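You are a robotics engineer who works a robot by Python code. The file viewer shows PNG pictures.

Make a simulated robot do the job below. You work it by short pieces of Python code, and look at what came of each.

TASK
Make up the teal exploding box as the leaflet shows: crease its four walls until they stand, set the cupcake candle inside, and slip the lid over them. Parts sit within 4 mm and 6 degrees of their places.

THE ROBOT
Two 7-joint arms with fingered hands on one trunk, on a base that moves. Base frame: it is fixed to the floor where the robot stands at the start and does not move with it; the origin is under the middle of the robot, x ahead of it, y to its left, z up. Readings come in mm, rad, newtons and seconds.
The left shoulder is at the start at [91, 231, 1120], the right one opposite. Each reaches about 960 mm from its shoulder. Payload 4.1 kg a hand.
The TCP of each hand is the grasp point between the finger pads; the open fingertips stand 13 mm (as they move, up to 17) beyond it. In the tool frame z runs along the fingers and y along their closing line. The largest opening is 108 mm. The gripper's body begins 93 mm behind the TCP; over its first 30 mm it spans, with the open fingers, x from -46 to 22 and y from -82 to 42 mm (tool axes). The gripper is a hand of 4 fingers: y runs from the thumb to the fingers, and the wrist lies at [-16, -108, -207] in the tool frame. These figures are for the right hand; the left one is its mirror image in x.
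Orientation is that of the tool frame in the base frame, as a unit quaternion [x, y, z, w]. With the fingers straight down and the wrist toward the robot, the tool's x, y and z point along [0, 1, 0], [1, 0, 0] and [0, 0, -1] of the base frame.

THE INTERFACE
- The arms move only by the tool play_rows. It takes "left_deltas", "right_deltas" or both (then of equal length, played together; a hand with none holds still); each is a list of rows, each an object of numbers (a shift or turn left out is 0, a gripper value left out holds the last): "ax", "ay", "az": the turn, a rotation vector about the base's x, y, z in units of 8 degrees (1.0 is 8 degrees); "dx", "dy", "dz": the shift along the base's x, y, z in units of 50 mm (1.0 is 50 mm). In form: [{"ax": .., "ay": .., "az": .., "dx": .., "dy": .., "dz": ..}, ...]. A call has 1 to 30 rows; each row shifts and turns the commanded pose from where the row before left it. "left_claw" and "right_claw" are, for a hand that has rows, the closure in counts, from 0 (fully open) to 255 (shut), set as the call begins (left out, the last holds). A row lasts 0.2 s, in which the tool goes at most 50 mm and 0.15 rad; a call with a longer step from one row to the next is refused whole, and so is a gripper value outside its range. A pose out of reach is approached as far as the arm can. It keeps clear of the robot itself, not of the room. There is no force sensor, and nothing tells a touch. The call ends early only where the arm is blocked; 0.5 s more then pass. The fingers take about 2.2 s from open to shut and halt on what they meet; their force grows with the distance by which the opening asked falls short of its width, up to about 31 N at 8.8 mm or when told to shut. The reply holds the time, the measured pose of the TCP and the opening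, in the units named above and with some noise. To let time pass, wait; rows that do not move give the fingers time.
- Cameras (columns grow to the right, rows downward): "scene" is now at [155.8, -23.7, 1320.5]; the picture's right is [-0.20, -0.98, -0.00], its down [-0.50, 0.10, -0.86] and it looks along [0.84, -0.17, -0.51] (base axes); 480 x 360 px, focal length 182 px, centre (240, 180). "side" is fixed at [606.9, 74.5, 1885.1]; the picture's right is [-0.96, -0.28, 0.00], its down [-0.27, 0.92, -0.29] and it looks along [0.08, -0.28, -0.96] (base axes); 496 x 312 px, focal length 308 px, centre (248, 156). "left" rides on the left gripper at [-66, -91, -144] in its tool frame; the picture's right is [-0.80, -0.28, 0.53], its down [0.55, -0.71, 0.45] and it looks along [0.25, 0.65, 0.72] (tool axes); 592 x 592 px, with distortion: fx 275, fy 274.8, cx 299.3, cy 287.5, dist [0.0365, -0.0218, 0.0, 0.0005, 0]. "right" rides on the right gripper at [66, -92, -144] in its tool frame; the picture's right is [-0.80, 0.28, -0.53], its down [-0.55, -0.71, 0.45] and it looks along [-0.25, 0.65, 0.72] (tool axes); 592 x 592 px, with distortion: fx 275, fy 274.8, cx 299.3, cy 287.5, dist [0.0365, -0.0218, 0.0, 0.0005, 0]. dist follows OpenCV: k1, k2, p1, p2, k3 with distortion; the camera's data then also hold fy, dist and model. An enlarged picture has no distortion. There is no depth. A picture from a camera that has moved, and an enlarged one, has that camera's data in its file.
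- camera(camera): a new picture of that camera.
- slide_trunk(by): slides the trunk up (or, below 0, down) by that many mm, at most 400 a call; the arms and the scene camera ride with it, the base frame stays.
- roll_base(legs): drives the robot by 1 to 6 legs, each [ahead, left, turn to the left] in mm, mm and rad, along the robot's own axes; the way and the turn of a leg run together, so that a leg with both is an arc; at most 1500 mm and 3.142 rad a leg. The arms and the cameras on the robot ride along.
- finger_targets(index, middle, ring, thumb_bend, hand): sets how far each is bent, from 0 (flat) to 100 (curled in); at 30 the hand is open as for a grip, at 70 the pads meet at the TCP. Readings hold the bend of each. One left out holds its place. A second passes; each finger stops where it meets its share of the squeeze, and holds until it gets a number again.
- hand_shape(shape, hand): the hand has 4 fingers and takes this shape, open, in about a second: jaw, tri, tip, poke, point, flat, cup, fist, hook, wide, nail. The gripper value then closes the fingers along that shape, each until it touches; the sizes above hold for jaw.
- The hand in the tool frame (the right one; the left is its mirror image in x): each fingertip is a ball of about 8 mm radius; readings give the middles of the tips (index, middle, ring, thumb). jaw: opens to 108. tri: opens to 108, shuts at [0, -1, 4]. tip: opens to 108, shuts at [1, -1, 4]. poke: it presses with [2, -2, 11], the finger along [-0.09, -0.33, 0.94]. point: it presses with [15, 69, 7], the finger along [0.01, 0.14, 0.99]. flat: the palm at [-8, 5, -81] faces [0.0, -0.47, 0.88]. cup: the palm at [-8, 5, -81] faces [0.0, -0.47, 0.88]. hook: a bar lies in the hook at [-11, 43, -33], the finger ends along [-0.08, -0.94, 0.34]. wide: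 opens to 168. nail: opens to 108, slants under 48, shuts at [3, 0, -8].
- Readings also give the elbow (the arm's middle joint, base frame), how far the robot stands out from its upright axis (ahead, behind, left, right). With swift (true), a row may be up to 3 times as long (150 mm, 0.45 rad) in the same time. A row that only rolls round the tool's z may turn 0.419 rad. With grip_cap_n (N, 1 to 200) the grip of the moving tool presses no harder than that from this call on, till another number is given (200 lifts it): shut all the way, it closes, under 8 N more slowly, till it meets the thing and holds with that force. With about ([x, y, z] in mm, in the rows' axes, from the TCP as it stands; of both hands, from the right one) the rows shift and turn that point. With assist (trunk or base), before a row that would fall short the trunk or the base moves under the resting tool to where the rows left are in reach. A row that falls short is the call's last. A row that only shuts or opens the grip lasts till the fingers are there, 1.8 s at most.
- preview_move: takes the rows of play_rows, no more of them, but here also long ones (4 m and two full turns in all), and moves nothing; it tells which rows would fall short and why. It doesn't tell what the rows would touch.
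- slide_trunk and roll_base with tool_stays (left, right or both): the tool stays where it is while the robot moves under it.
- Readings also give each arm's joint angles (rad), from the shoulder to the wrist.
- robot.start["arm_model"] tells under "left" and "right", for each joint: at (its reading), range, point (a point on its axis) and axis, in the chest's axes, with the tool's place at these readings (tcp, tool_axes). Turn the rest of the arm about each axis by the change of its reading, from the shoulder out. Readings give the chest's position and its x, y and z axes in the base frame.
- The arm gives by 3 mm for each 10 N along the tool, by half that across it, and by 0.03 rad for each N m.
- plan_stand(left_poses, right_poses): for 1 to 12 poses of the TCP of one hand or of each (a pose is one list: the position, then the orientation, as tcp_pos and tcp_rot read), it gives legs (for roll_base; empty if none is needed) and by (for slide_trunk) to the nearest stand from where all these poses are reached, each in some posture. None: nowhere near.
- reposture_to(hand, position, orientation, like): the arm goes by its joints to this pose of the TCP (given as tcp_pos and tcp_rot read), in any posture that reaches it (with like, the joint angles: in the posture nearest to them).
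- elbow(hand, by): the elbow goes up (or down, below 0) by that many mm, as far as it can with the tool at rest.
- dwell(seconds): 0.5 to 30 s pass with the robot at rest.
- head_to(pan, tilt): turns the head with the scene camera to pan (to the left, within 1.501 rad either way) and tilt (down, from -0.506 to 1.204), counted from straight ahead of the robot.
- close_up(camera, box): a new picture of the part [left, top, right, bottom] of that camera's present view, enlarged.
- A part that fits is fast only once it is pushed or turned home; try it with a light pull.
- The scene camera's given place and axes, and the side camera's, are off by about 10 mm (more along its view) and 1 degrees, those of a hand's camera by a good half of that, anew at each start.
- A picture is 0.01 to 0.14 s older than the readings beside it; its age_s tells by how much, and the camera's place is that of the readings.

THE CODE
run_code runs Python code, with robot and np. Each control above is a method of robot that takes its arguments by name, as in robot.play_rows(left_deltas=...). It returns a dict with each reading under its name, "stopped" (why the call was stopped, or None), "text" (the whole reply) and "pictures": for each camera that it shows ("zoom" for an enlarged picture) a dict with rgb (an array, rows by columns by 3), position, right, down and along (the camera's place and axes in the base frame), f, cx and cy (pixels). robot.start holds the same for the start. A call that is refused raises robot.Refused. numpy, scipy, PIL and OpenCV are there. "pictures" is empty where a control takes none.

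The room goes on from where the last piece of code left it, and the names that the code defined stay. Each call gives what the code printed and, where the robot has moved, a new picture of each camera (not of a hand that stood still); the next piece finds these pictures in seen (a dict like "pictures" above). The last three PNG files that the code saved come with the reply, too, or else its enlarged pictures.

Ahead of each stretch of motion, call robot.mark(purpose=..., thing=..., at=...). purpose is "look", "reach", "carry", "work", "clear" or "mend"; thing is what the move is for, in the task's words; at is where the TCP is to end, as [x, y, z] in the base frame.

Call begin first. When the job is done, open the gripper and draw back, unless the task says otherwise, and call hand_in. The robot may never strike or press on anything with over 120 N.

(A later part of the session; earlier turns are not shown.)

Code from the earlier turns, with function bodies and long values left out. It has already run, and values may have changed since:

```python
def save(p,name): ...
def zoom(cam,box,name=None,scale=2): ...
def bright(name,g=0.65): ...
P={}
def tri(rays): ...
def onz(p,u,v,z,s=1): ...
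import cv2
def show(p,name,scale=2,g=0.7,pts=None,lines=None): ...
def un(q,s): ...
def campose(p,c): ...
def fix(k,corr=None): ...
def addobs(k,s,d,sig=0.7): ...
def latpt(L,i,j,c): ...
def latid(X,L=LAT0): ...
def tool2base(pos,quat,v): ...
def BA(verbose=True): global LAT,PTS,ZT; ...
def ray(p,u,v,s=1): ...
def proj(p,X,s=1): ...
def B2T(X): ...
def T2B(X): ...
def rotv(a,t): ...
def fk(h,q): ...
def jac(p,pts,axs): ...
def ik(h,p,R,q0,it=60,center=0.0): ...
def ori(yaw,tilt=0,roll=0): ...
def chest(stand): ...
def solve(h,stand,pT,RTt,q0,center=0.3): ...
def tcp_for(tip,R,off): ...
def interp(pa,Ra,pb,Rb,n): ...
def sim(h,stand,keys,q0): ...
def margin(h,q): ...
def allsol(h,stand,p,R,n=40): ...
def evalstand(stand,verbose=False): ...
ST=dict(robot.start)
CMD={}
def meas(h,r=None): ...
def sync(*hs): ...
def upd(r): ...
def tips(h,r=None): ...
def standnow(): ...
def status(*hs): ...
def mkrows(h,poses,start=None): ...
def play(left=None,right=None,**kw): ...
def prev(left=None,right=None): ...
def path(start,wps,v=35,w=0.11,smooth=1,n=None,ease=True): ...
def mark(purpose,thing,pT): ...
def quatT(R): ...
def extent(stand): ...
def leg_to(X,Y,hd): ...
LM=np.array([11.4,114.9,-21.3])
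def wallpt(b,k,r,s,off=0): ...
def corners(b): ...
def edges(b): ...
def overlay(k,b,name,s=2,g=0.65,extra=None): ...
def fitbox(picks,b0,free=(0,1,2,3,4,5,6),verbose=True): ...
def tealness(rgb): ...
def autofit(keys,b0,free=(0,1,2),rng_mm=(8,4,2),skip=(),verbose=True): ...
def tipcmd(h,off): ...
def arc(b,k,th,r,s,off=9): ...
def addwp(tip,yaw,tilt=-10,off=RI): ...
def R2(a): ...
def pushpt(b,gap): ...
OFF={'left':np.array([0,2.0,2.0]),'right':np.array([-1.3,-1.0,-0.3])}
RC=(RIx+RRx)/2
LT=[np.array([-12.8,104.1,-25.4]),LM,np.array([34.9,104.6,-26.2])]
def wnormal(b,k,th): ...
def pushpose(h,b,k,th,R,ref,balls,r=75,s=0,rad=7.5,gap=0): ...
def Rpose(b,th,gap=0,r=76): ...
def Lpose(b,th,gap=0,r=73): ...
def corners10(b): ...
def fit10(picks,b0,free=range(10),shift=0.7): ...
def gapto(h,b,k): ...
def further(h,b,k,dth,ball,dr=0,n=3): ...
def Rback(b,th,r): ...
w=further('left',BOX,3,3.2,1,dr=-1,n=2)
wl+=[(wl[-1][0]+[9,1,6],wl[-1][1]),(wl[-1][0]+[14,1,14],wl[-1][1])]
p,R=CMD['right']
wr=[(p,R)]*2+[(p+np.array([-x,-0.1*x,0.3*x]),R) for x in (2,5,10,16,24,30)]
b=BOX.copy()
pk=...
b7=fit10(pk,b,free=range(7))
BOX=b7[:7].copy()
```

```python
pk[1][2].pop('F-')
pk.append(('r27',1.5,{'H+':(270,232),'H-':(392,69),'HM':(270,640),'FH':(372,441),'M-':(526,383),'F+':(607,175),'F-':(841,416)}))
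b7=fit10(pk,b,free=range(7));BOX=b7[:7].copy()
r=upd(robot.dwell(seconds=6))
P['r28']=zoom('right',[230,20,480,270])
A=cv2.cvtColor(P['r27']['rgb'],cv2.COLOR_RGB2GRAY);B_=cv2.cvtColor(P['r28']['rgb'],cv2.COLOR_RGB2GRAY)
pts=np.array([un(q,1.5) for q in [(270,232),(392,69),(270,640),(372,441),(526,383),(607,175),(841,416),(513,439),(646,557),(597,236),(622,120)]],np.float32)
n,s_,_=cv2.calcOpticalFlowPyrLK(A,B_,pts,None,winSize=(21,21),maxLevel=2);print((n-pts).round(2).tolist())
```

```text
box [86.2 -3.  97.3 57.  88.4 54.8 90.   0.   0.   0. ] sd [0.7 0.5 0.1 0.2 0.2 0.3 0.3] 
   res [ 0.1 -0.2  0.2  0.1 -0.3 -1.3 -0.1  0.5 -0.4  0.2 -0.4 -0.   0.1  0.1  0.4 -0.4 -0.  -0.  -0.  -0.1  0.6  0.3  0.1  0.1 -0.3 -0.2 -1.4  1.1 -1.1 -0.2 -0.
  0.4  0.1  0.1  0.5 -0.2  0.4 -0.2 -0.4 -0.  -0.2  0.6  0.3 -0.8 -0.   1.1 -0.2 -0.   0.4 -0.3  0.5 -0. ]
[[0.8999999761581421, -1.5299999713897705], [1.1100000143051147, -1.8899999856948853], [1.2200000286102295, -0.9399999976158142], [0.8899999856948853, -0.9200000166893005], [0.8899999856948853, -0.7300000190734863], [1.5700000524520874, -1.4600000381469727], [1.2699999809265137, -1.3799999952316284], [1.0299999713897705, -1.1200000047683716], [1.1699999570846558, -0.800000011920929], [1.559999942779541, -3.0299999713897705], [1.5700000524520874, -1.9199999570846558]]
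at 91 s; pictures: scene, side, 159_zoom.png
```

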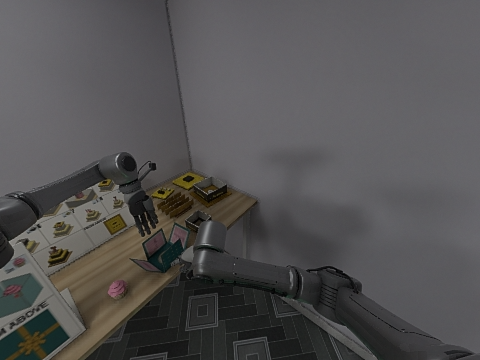

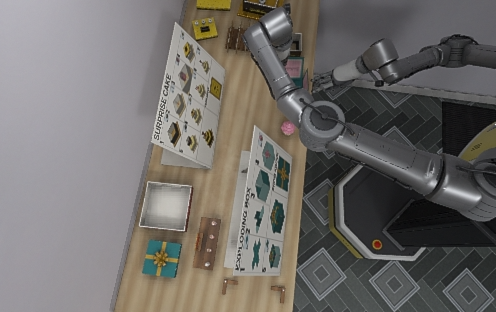

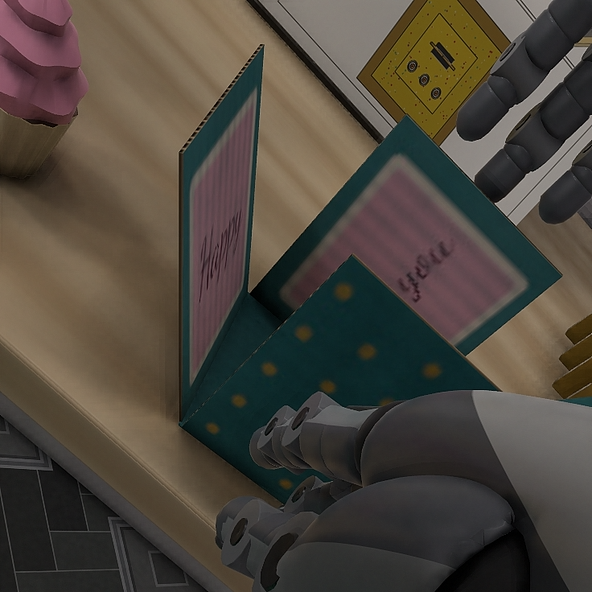

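```python
def Lp(b,th,r,gap=0):
    R=ori(b[2]-90,54);return pushpose('left',b,3,th,R,LM,LT,r=r,rad=9.5,gap=gap)
b=BOX.copy()
wl=[Lp(b,90,84,12),Lp(b,90,78,6),Lp(b,92,76,2),Lp(b,98,76),Lp(b,104,75),Lp(b,108,74)]+[Lp(b,108,74)]*5
wr=[Rback(b,74,62),Rback(b,82,74),Rback(b,90,78),Rback(b,97,77),Rback(b,104,76),Rback(b,110,74),Rback(b,116,72),Rback(b,121,70),Rback(b,125,68),Rback(b,128,66),Rback(b,129,66)]
print([(x[0]+x[1]@LM).round().tolist() for x in wl]);print([(x[0]+x[1]@RC).round().tolist() for x in wr])
mark('work','teal box near wall',wr[-1][0]);r=play(left=wl,right=wr);status()
P['s29']=zoom('scene',[125,210,215,290]);P['l29']=zoom('left',[150,100,450,420]);P['r29']=zoom('right',[230,60,480,310])
b=BOX.copy();b[4]=129;b[6]=108
overlay('s29',b,'a.png',2,0.55);overlay('l29',b,'b.png',1.5);overlay('r29',b,'c.png',1.5,0.55)
```

```text
[[159.0, 4.0, 82.0], [153.0, 4.0, 76.0], [146.0, 3.0, 75.0], [135.0, 1.0, 75.0], [126.0, 0.0, 73.0], [121.0, -1.0, 72.0], [121.0, -1.0, 72.0], [121.0, -1.0, 72.0], [121.0, -1.0, 72.0], [121.0, -1.0, 72.0], [121.0, -1.0, 72.0]]
[[11.0, -12.0, 57.0], [18.0, -11.0, 72.0], [28.0, -10.0, 78.0], [37.0, -8.0, 78.0], [46.0, -7.0, 77.0], [54.0, -6.0, 74.0], [60.0, -5.0, 70.0], [65.0, -5.0, 66.0], [69.0, -4.0, 62.0], [70.0, -4.0, 60.0], [71.0, -4.0, 59.0]]
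left T [ 37.3 -22.2 153.6] err [-1.4  0.3  1.6] rot err deg [-0.13  0.19 -0.13] open 0.0 bend [0.0, 0.0, 0.0, 71.0]
    q [ 1.29  0.73 -1.24  0.96 -1.34  1.53 -1.87] elbow [ 36. 324. 391.] tips [[121.3, -25.4, 85.1], [119.7, 0.7, 72.3], [115.1, 22.8, 83.4], [94.1, -29.4, 128.4]]
right T [-37.8  -7.7  60.2] err [ 0.2 -1.3 -0.9] rot err deg [ 0.11 -0.23 -0.17] open 35.6 bend [0.0, 10.0, 0.0, 71.0]
    q [ 0.91  0.22 -0.94  1.64  0.73 -1.51  0.45] elbow [-406. -132.  205.] tips [[67.1, 18.5, 58.7], [59.7, -5.9, 42.7], [74.8, -28.8, 57.6], [18.6, 13.9, 75.4]]
stand [-549.2  315.6  -40.3  109. ] clock 93.4
at 94 s; pictures: scene, right, left, side, a.png, b.png, c.png
```

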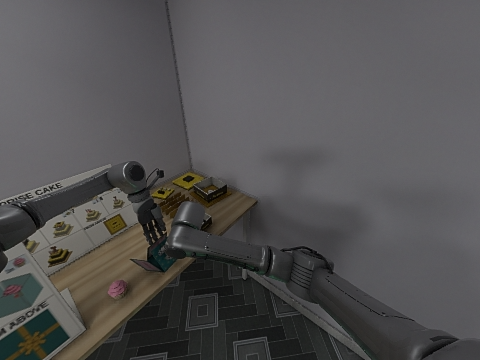

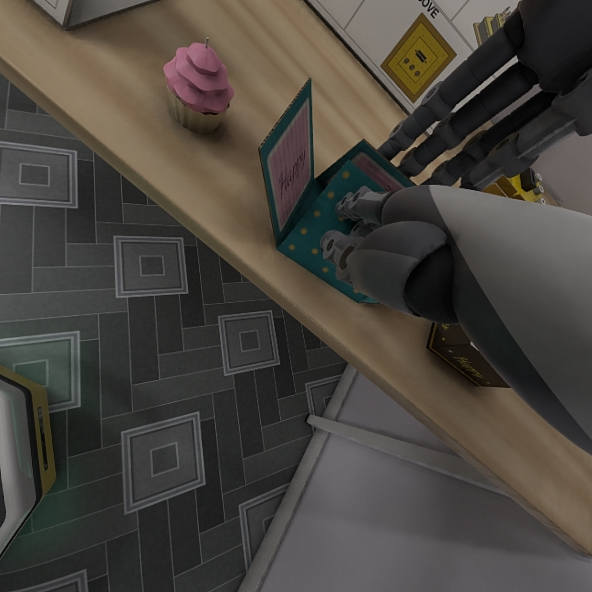

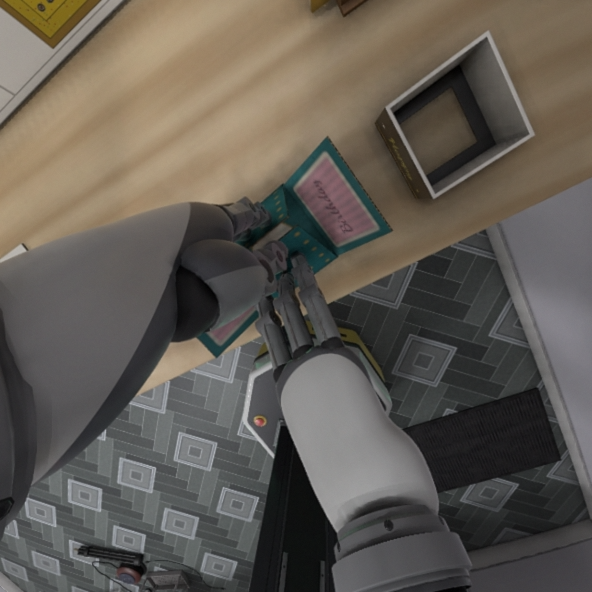

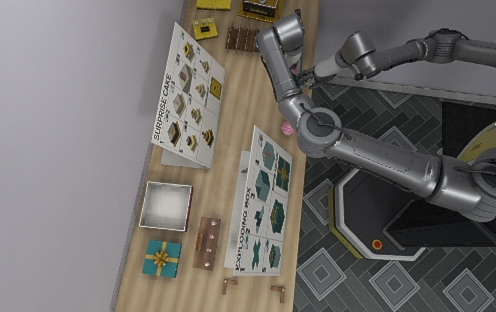

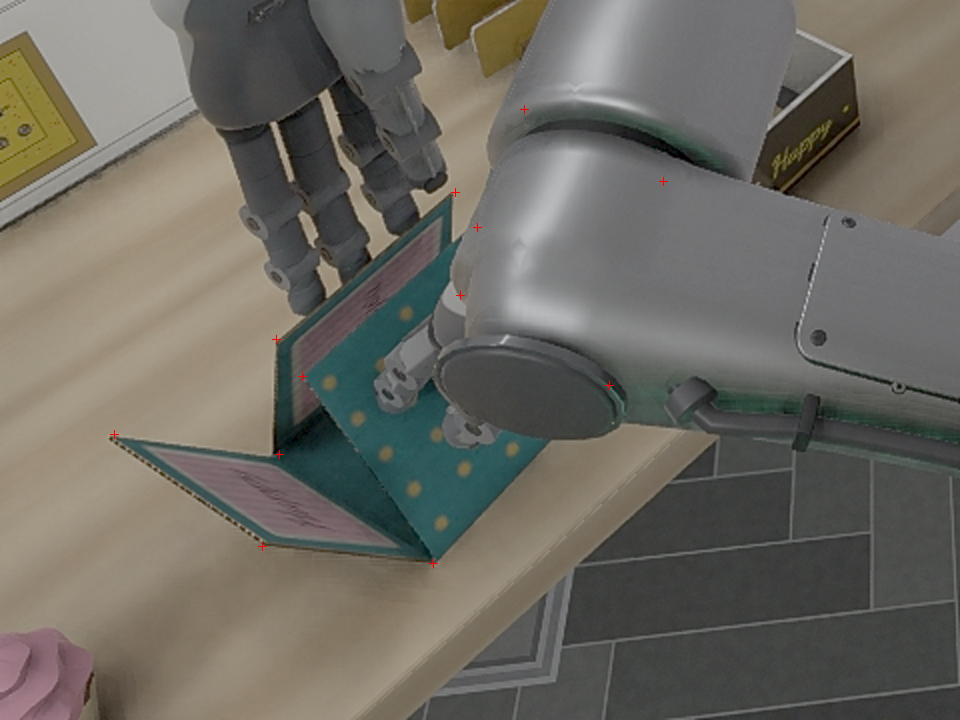

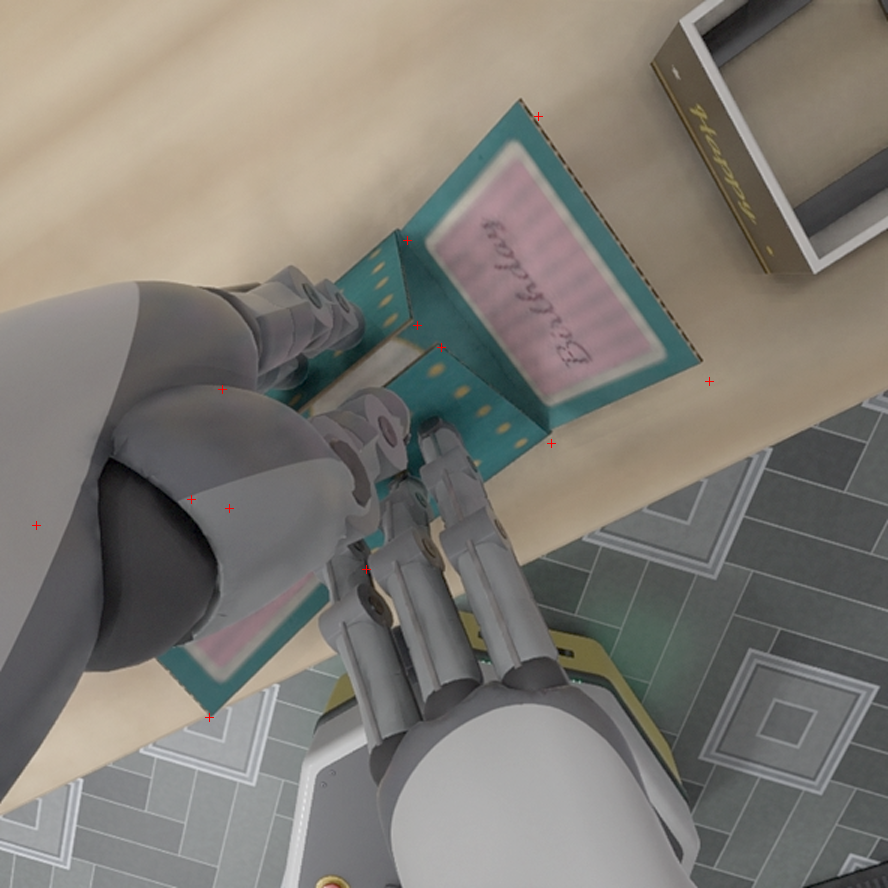

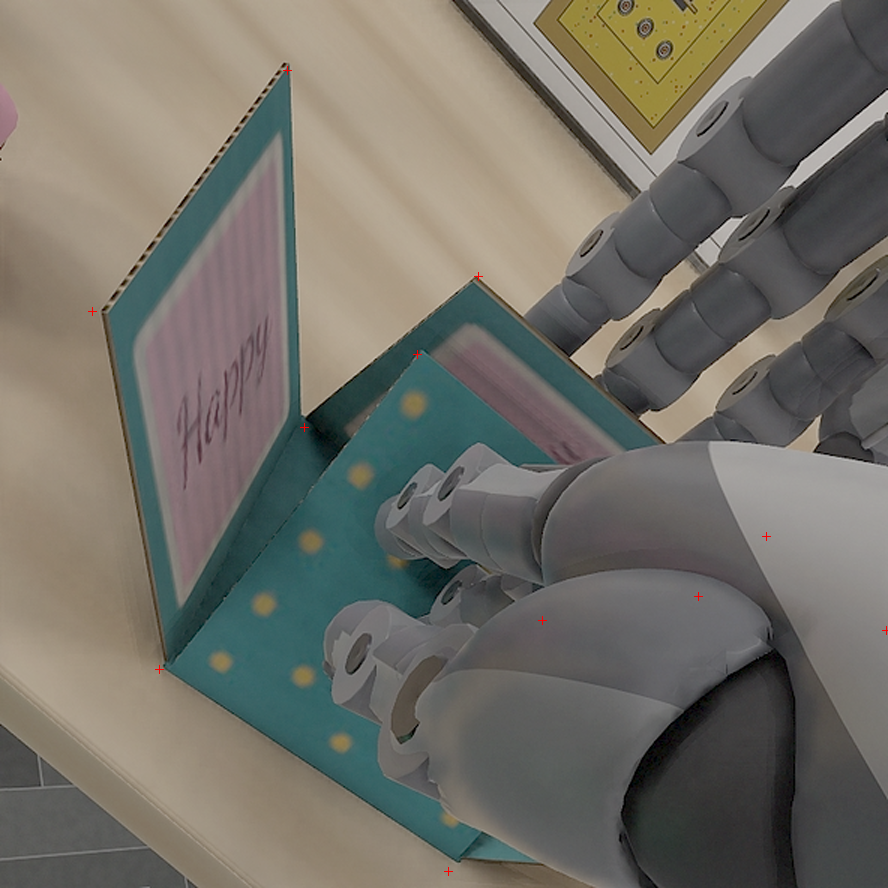

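```python
pk=[('s29',2,{'H+':(262,546),'H-':(109,438),'HM':(433,563),'FH':(274,455),'M-':(303,377),'F+':(275,342),'F-':(452,192)}),
('l29',1.5,{'B+':(520,99),'B-':(701,360),'BF':(398,231),'MB':(550,433),'M+':(438,343),'F-':(411,320),'H+':(212,716)}),
('r29',1.5,{'H-':(287,64),'H+':(104,311),'HM':(166,667),'FH':(303,420),'M-':(422,351),'F+':(476,277),'MB':(457,861)})]
b7=fit10(pk,b,free=range(7));BOX=b7[:7].copy();print(gapto('right',BOX,1),gapto('left',BOX,3))
```

```text
box [ 89.2  -2.5  98.8  57.  126.8  55.  109.3   0.    0.    0. ] sd [0.6 0.5 0.1 0.3 0.4 0.4 0.2] 
   res [ 0.7 -0.5  0.6  0.1 -0.2 -1.1 -0.   0.3 -0.5 -0.8  0.3  0.2 -0.6  0.7  0.4  0.3  0.3  0.7  0.1  0.4 -0.9 -0.4 -0.1  0.3  0.1 -0.3 -0.3 -0.7 -0.6  0.3 -0.7
  0.5  0.3 -0.1  0.1  0.1  0.2 -0.4  0.  -0.1  0.  -0.2]
([np.float64(10.5), np.float64(9.8), np.float64(9.6)], [np.float64(65.2), np.float64(45.8), np.float64(64.5)]) ([np.float64(8.3), np.float64(6.3), np.float64(8.9)], [np.float64(87.0), np.float64(74.2), np.float64(85.0)])
at 94 s; pictures: none, as the robot has not moved
```

```python
w=further('right',BOX,1,6.0,1,dr=-1.5,n=2)
mark('work','teal box near wall',w[-1][0]);r=play(right=w);status('right')
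P['s30']=zoom('scene',[125,210,215,290]);P['l30']=zoom('left',[150,100,450,420]);P['r30']=zoom('right',[230,60,480,310])
b=BOX.copy();b[4]=132
overlay('s30',b,'a.png',2,0.55);overlay('l30',b,'b.png',1.5);overlay('r30',b,'c.png',1.5,0.55)
```

```text
right T [-38.   -6.4  56.8] err [-3.2 -0.5 -0.9] rot err deg [ 0.13 -0.23 -0.01] open 35.7 bend [0.0, 9.0, 0.0, 72.0]
    q [ 0.91  0.22 -0.94  1.62  0.73 -1.5   0.45] elbow [-404. -132.  203.] tips [[66.8, 20.0, 55.4], [64.0, -2.8, 41.2], [74.6, -27.3, 54.2], [18.3, 15.3, 72.0]]
stand [-549.2  315.6  -40.3  108.9] clock 94.5
at 95 s; pictures: scene, right, side, a.png, b.png, c.png
```

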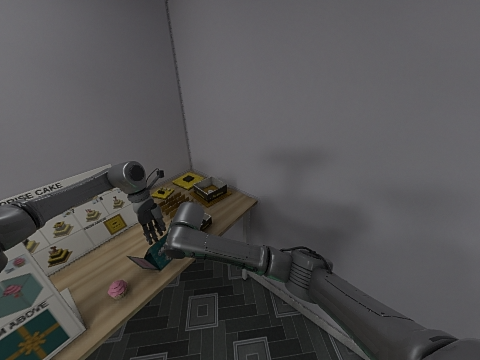

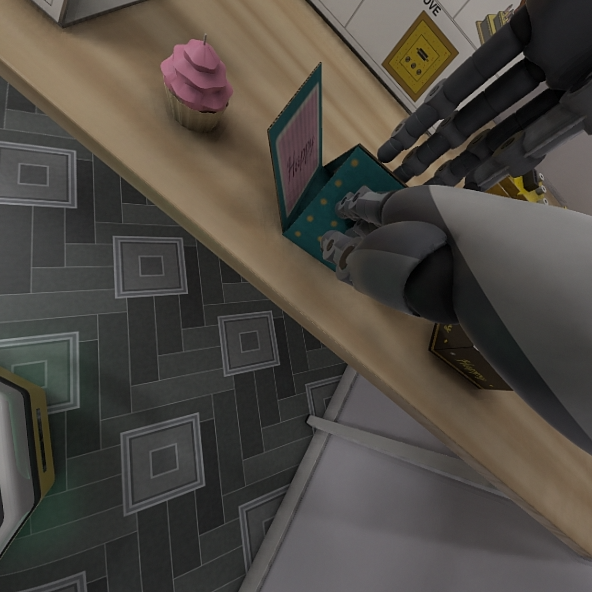

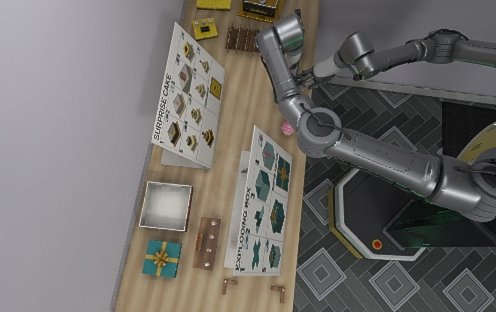

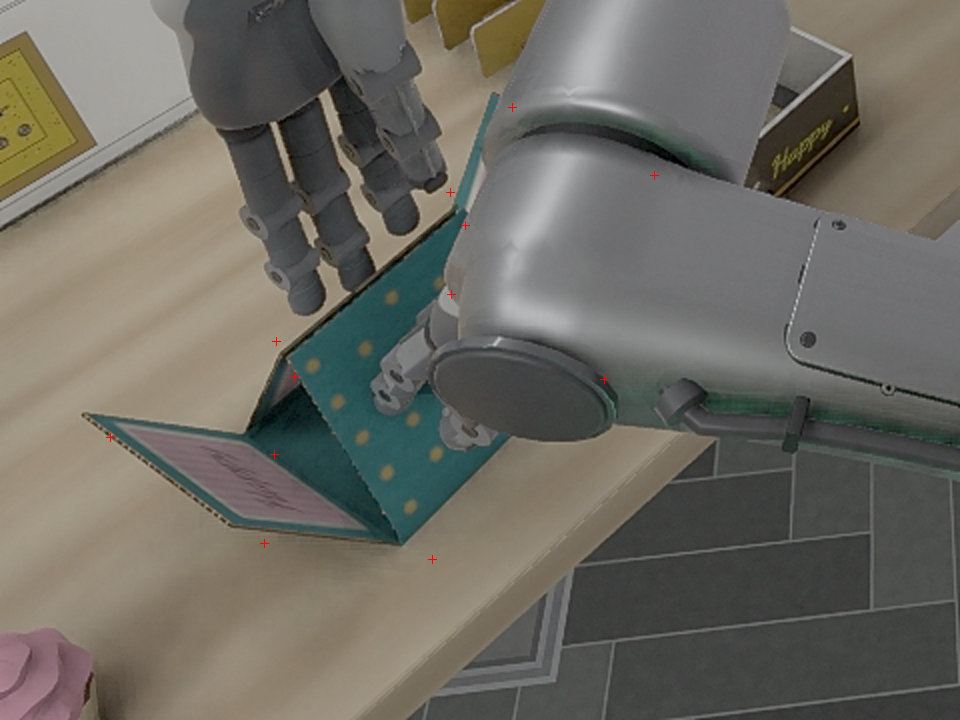

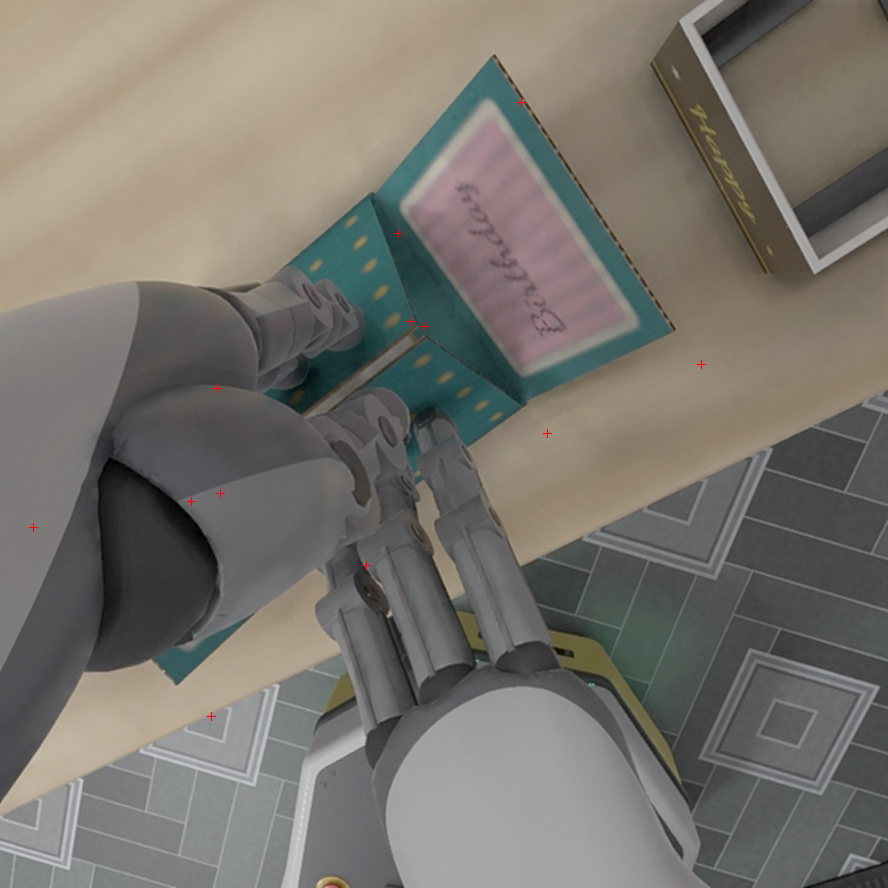

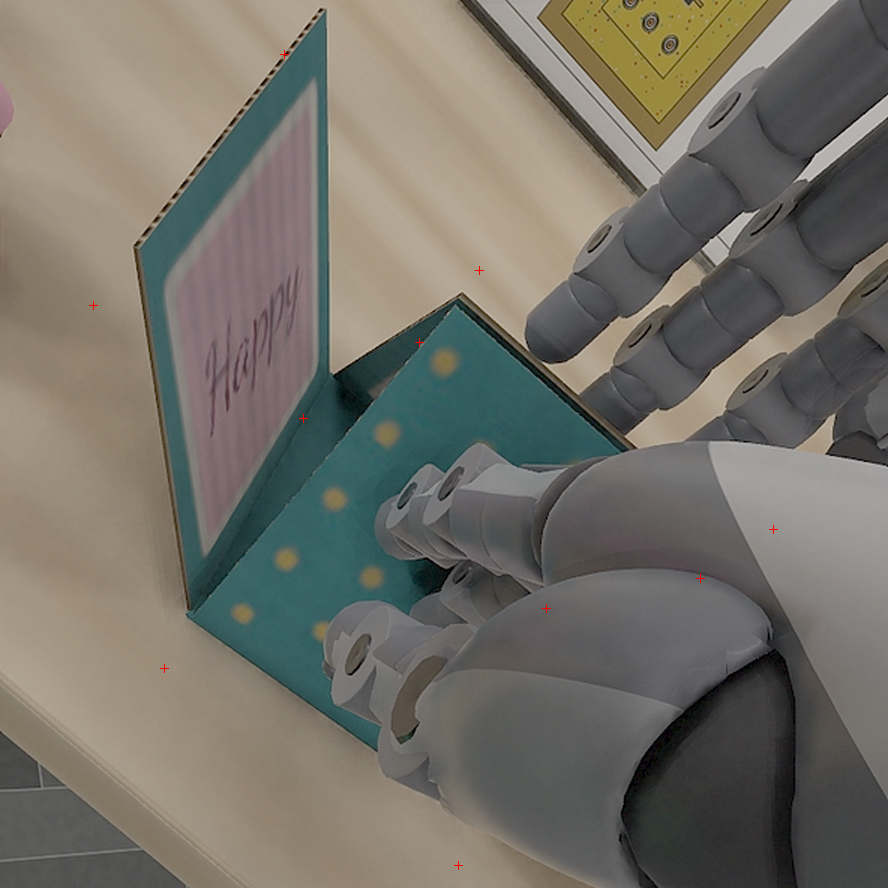

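```python
pk=[('s30',2,{'H+':(230,524),'H-':(82,414),'HM':(401,544),'FH':(247,434),'M-':(286,356),'F+':(279,354),'B+':(494,93)}),
('l30',1.5,{'B+':(494,56),'B-':(674,328),'BF':(373,194),'MB':(526,404),'M+':(426,336),'F-':(417,324),'H+':(177,684)}),
('r30',1.5,{'H-':(324,9),'H+':(137,245),'HM':(188,614),'FH':(333,375),'M-':(456,302),'F+':(461,294)})]
b7=fit10(pk,[105,0,99,57,120,55,120],free=range(7));BOX=b7[:7].copy();print(gapto('right',BOX,1),gapto('left',BOX,3))
bt=np.array([80,-2,98,57,103,55,128.])
def Lp(b,th,r,gap=0,tilt=54,rad=9):
    R=ori(b[2]-90,tilt);return pushpose('left',b,3,th,R,LM,LT,r=r,rad=rad,gap=gap)
def Llow(b,z=13,tilt=62,gap=0):
    R=ori(b[2]-90,tilt);return tcp_for(arc(b,3,90,z,0,9+gap)-OFF['left'],R,LM),R
prev(left=[Lp(bt,128,68),Lp(bt,100,70),Llow(bt)])
p,R=Llow(bt);print(p+R@np.array([-14.1,52.9,-30.2]),p+R@LM,solve('left',standnow(),p,R,ST['left_joint angles'])[:2])
```

```text
box [105.    0.2  97.7  57.1 119.1  54.6 120.4   0.    0.    0. ] sd [0.6 0.5 0.2 0.3 0.4 0.4 0.2] 
   res [-0.4 -0.7  0.4  0.3 -0.  -0.9  1.   0.8 -0.1  0.   0.2 -0.3 -0.6  1.1  0.  -0.4 -0.  -0.4  0.8  2.1 -0.8  0.8 -0.   0.1  0.1 -0.  -0.4 -0.9 -0.7  1.2  0.4
 -0.9  0.8  0.1 -1.7  2.1  0.1 -0.2 -0.3 -0.2]
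([np.float64(14.5), np.float64(12.8), np.float64(12.8)], [np.float64(55.0), np.float64(39.8), np.float64(54.7)]) ([np.float64(11.5), np.float64(6.7), np.float64(10.9)], [np.float64(91.7), np.float64(79.7), np.float64(90.0)])
every row is in reach
[120.14 -24.11  70.12] [137.63   4.1   11.2 ] (array([ 1.26,  0.62, -1.4 ,  0.61, -1.12,  1.52, -2.14]), np.float64(0.005016497211283444))
at 95 s; pictures: scene, side
```

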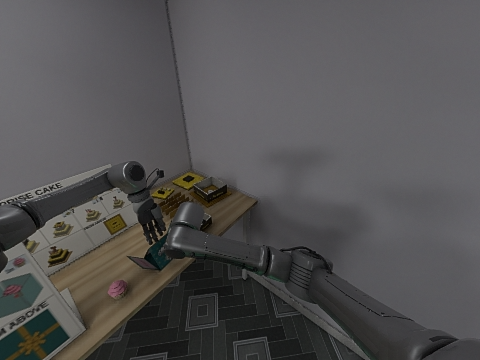

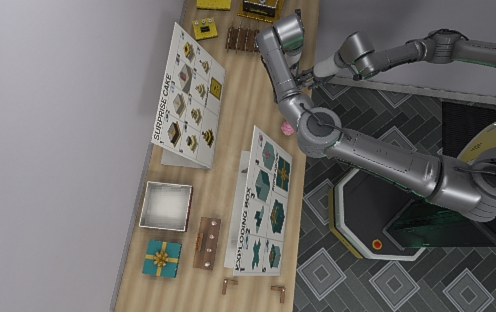

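```python
wr=[Rback(BOX,th,r) for th,r in ((116,51),(111,45),(106,39),(102,35),(101,34),(101,34),(101,34))]
wl=[CMD['left']]*3+further('left',BOX,3,8,1,dr=-7,n=4)
r=prev(left=wl+[Lp(BOX,105,70),Llow(BOX,tilt=58)],right=wr)
mark('work','teal box far wall',wl[-1][0]);r=play(left=wl,right=wr);status()
P['s31']=zoom('scene',[120,205,210,285]);P['l31']=zoom('left',[150,100,450,420]);P['r31']=zoom('right',[230,40,480,290])
b=BOX.copy();b[4]=102;b[6]=128
overlay('s31',b,'a.png',2,0.55);overlay('l31',b,'b.png',1.5);overlay('r31',b,'c.png',1.5,0.55)
```

```text
every row is in reach
left T [ 32.3 -21.9 143.1] err [-1.1  1.3  2.1] rot err deg [-0.13  0.19 -0.13] open 0.0 bend [0.0, 0.0, 0.0, 71.0]
    q [ 1.28  0.73 -1.25  0.98 -1.35  1.51 -1.86] elbow [ 36. 325. 383.] tips [[116.3, -25.2, 74.6], [114.7, 0.9, 61.8], [110.1, 23.0, 72.9], [89.0, -29.1, 117.9]]
right T [-55.9  -9.5  27. ] err [-0.6 -0.4 -1.7] rot err deg [-0.17  0.14 -0.11] open 35.6 bend [0.0, 10.0, 0.0, 71.0]
    q [ 0.81  0.27 -0.97  1.71  0.64 -1.41  0.44] elbow [-444. -137.  176.] tips [[48.5, 17.6, 33.7], [43.3, -7.6, 16.7], [56.7, -29.7, 32.9], [-1.0, 12.5, 46.6]]
stand [-549.2  315.6  -40.3  108.9] clock 96.3
at 96 s; pictures: scene, right, left, side, a.png, b.png, c.png
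```

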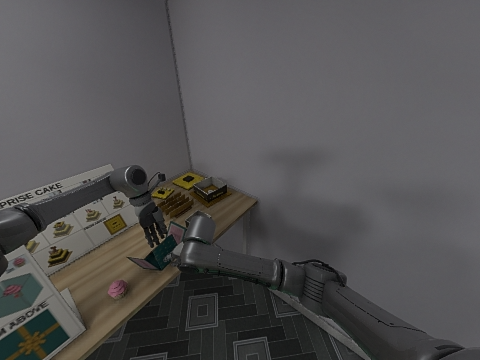

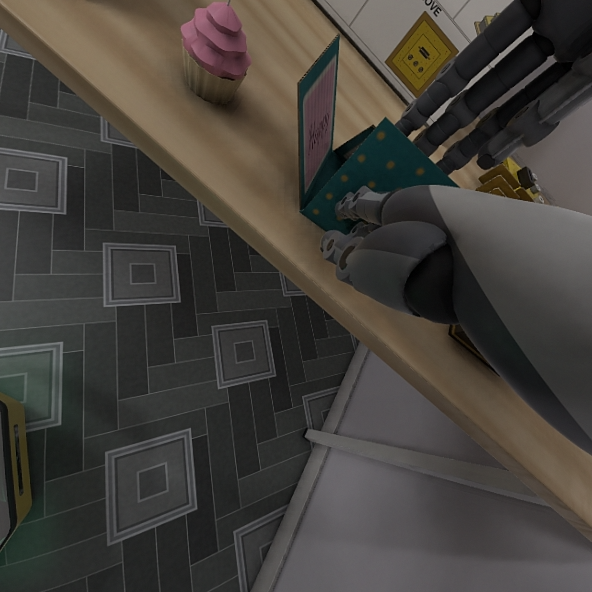

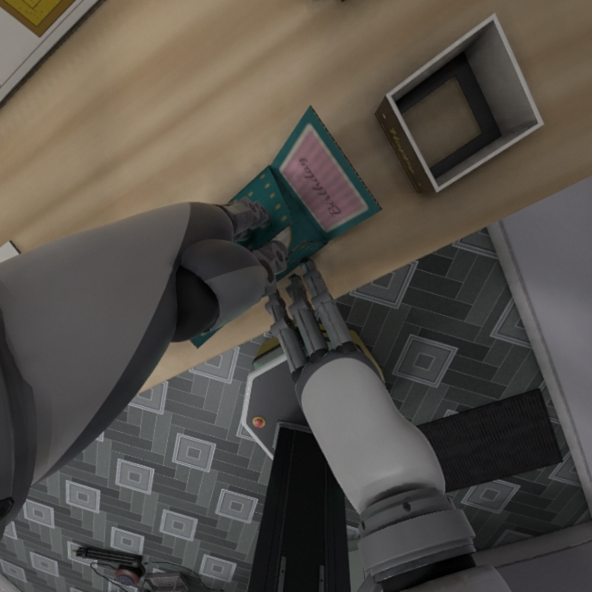

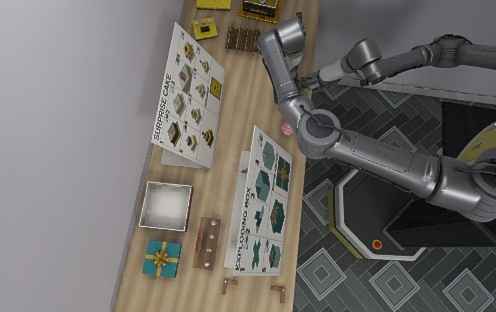

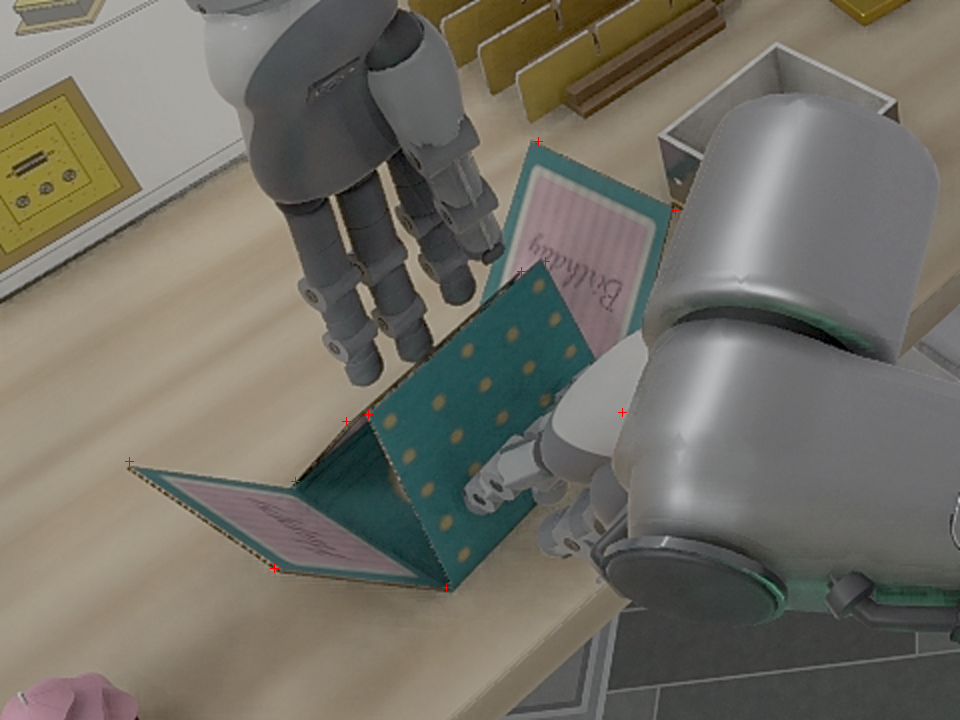

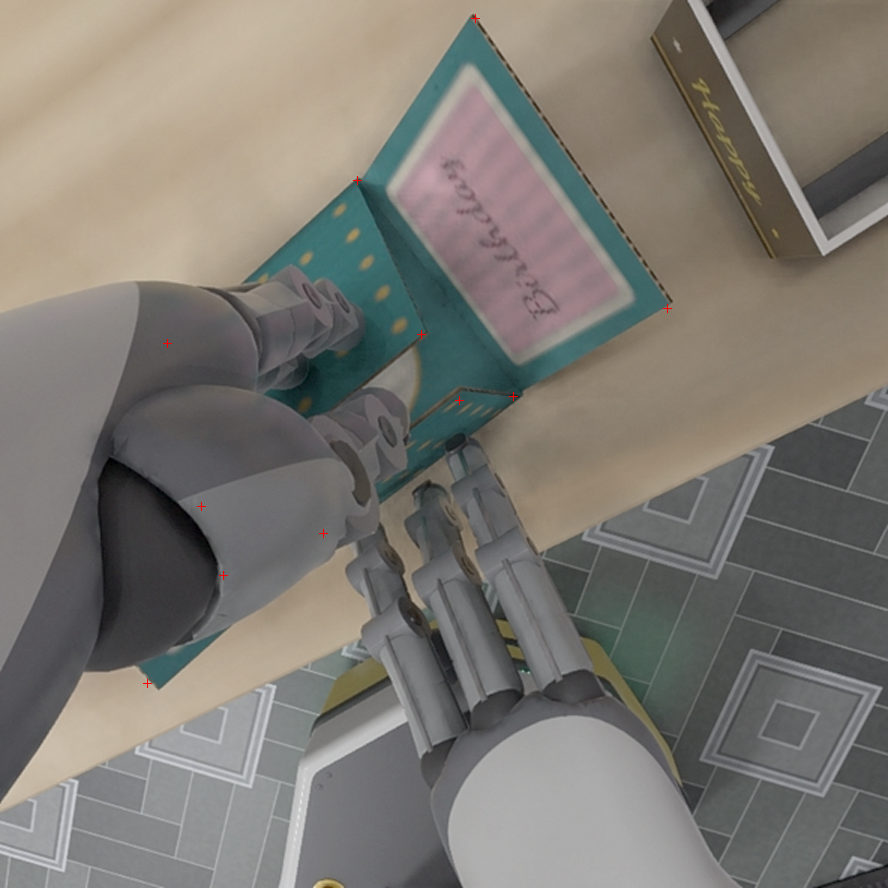

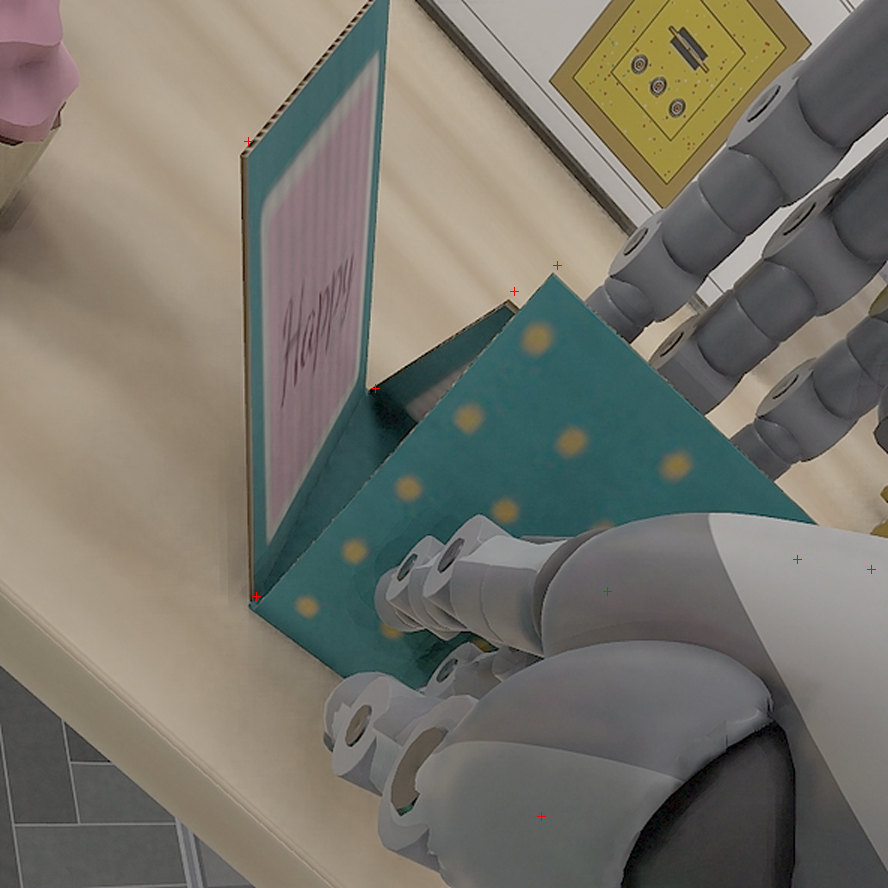

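```python
pk=[('s31',2,{'H+':(279,572),'H-':(127,467),'HM':(451,592),'FH':(296,485),'M-':(368,416),'M+':(542,259),'B+':(533,141),'B-':(673,205)}),
('l31',1.5,{'B+':(472,15),'B-':(672,301),'BF':(357,182),'MB':(521,394),'M+':(460,389),'F-':(427,331),'H+':(159,689)}),
('r31',1.5,{'H+':(243,154),'HM':(252,606),'FH':(370,392),'M-':(554,273),'F+':(509,301)})]
b7=fit10(pk,b,free=range(7));BOX=b7[:7].copy();print(gapto('right',BOX,1),gapto('left',BOX,3))
d=130.2-BOX[6]
if 0.7<d<6:
    w=further('left',BOX,3,d,1,dr=-1,n=2);mark('work','teal box far wall',w[-1][0]);r=play(left=w)
P['l32']=zoom('left',[150,100,450,420]);b=BOX.copy();b[6]=130;overlay('l32',b,'b.png',1.5)
```

```text
box [103.7  -0.1  99.   56.7 103.5  54.7 128.2   0.    0.    0. ] sd [0.7 0.6 0.1 0.3 0.3 0.3 0.3] 
   res [ 0.4 -0.2  0.7  0.4 -0.1 -1.8 -0.7  0.3  0.1 -1.1 -0.3 -0.1  0.1  0.2  0.1  1.4  0.3  0.1 -0.3  0.1  0.2 -0.3 -1.2 -0.2  0.1  0.4 -0.1  0.7 -0.1 -0.4 -0.6
  0.3  0.6  0.1 -0.4 -0.1  0.4 -0.3  0.2 -0.1]
([np.float64(10.3), np.float64(15.2), np.float64(9.4)], [np.float64(32.0), np.float64(13.3), np.float64(31.4)]) ([np.float64(14.0), np.float64(8.1), np.float64(14.1)], [np.float64(83.7), np.float64(72.1), np.float64(81.4)])
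at 97 s; pictures: scene, side, b.png
```

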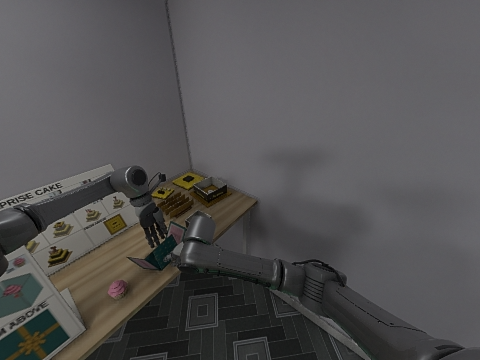

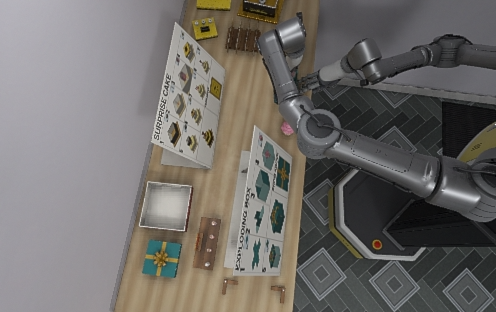

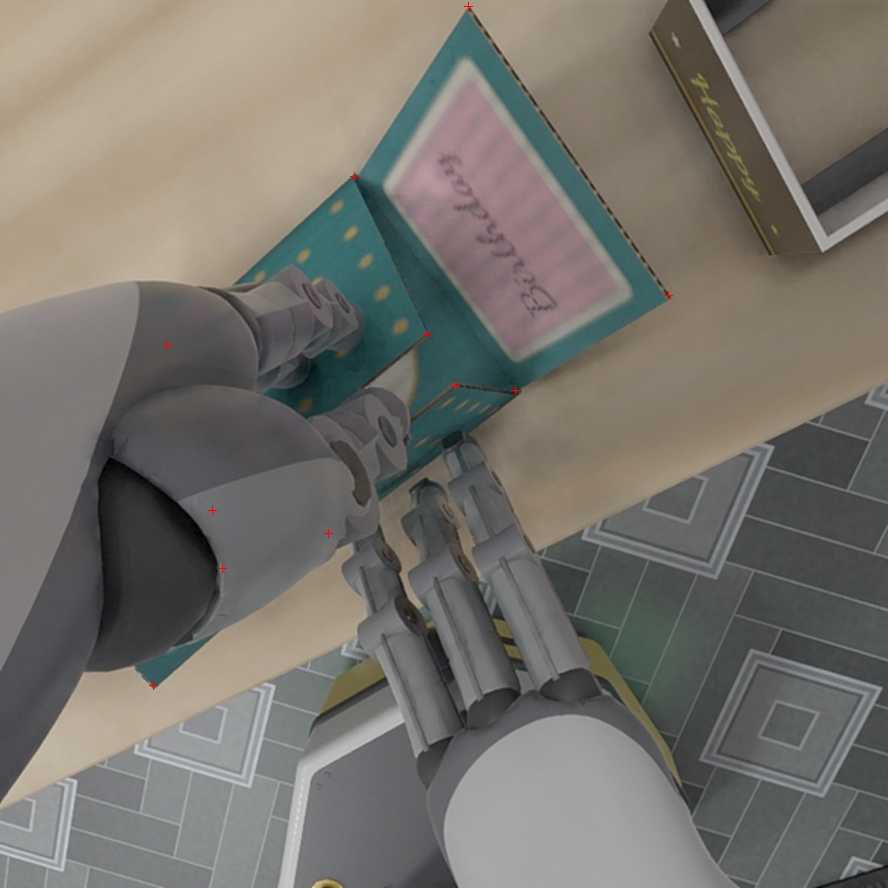

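```python
b=BOX.copy();b[6]=130
wl=further('left',b,3,-36,1,dr=4,n=5)
wl+=path(wl[-1],[Llow(BOX,z=72,tilt=54,gap=18),Llow(BOX,z=40,tilt=55,gap=26)],v=14,ease=False)
p,R=CMD['right']
wr=[(p,R)]*2+[Rback(BOX,th,r) for th,r in ((98,34),(93,34),(86,36),(82,45),(82,58),(83,70),(83,76))]
r=prev(left=wl,right=wr)
mark('clear','teal box walls',wl[-1][0]);r=play(left=wl,right=wr);status()
P['s33']=zoom('scene',[120,205,210,285]);P['l33']=zoom('left',[150,130,480,460]);P['r33']=zoom('right',[230,60,480,310])
b=BOX.copy();b[4]=89;b[6]=92
overlay('s33',b,'a.png',2,0.55);overlay('l33',b,'b.png',1.5);overlay('r33',b,'c.png',1.5,0.55)
```

```text
every row is in reach
left T [106.4 -12.5 120.1] err [ 0.   0.8 -0. ] rot err deg [-0.18  0.07  0.22] open 0.0 bend [0.0, 0.0, 0.0, 71.0]
    q [ 1.28  0.64 -1.25  0.6  -1.33  1.55 -2.12] elbow [ 22. 299. 372.] tips [[189.4, -12.8, 50.3], [187.2, 12.4, 38.1], [181.3, 35.1, 48.6], [163.0, -17.6, 94.0]]
right T [-72.6 -14.4  66.6] err [-0.6  1.2 -0.4] rot err deg [-0.02 -0.07 -0.2 ] open 35.6 bend [0.0, 10.0, 0.0, 71.0]
    q [ 0.82  0.31 -0.93  1.83  0.69 -1.49  0.45] elbow [-445. -154.  188.] tips [[31.2, 14.9, 74.1], [26.6, -10.3, 57.0], [40.8, -31.4, 73.4], [-18.4, 8.7, 86.6]]
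stand [-549.2  315.6  -40.3  109. ] clock 99.4
at 99 s; pictures: scene, right, left, side, a.png, b.png, c.png
```

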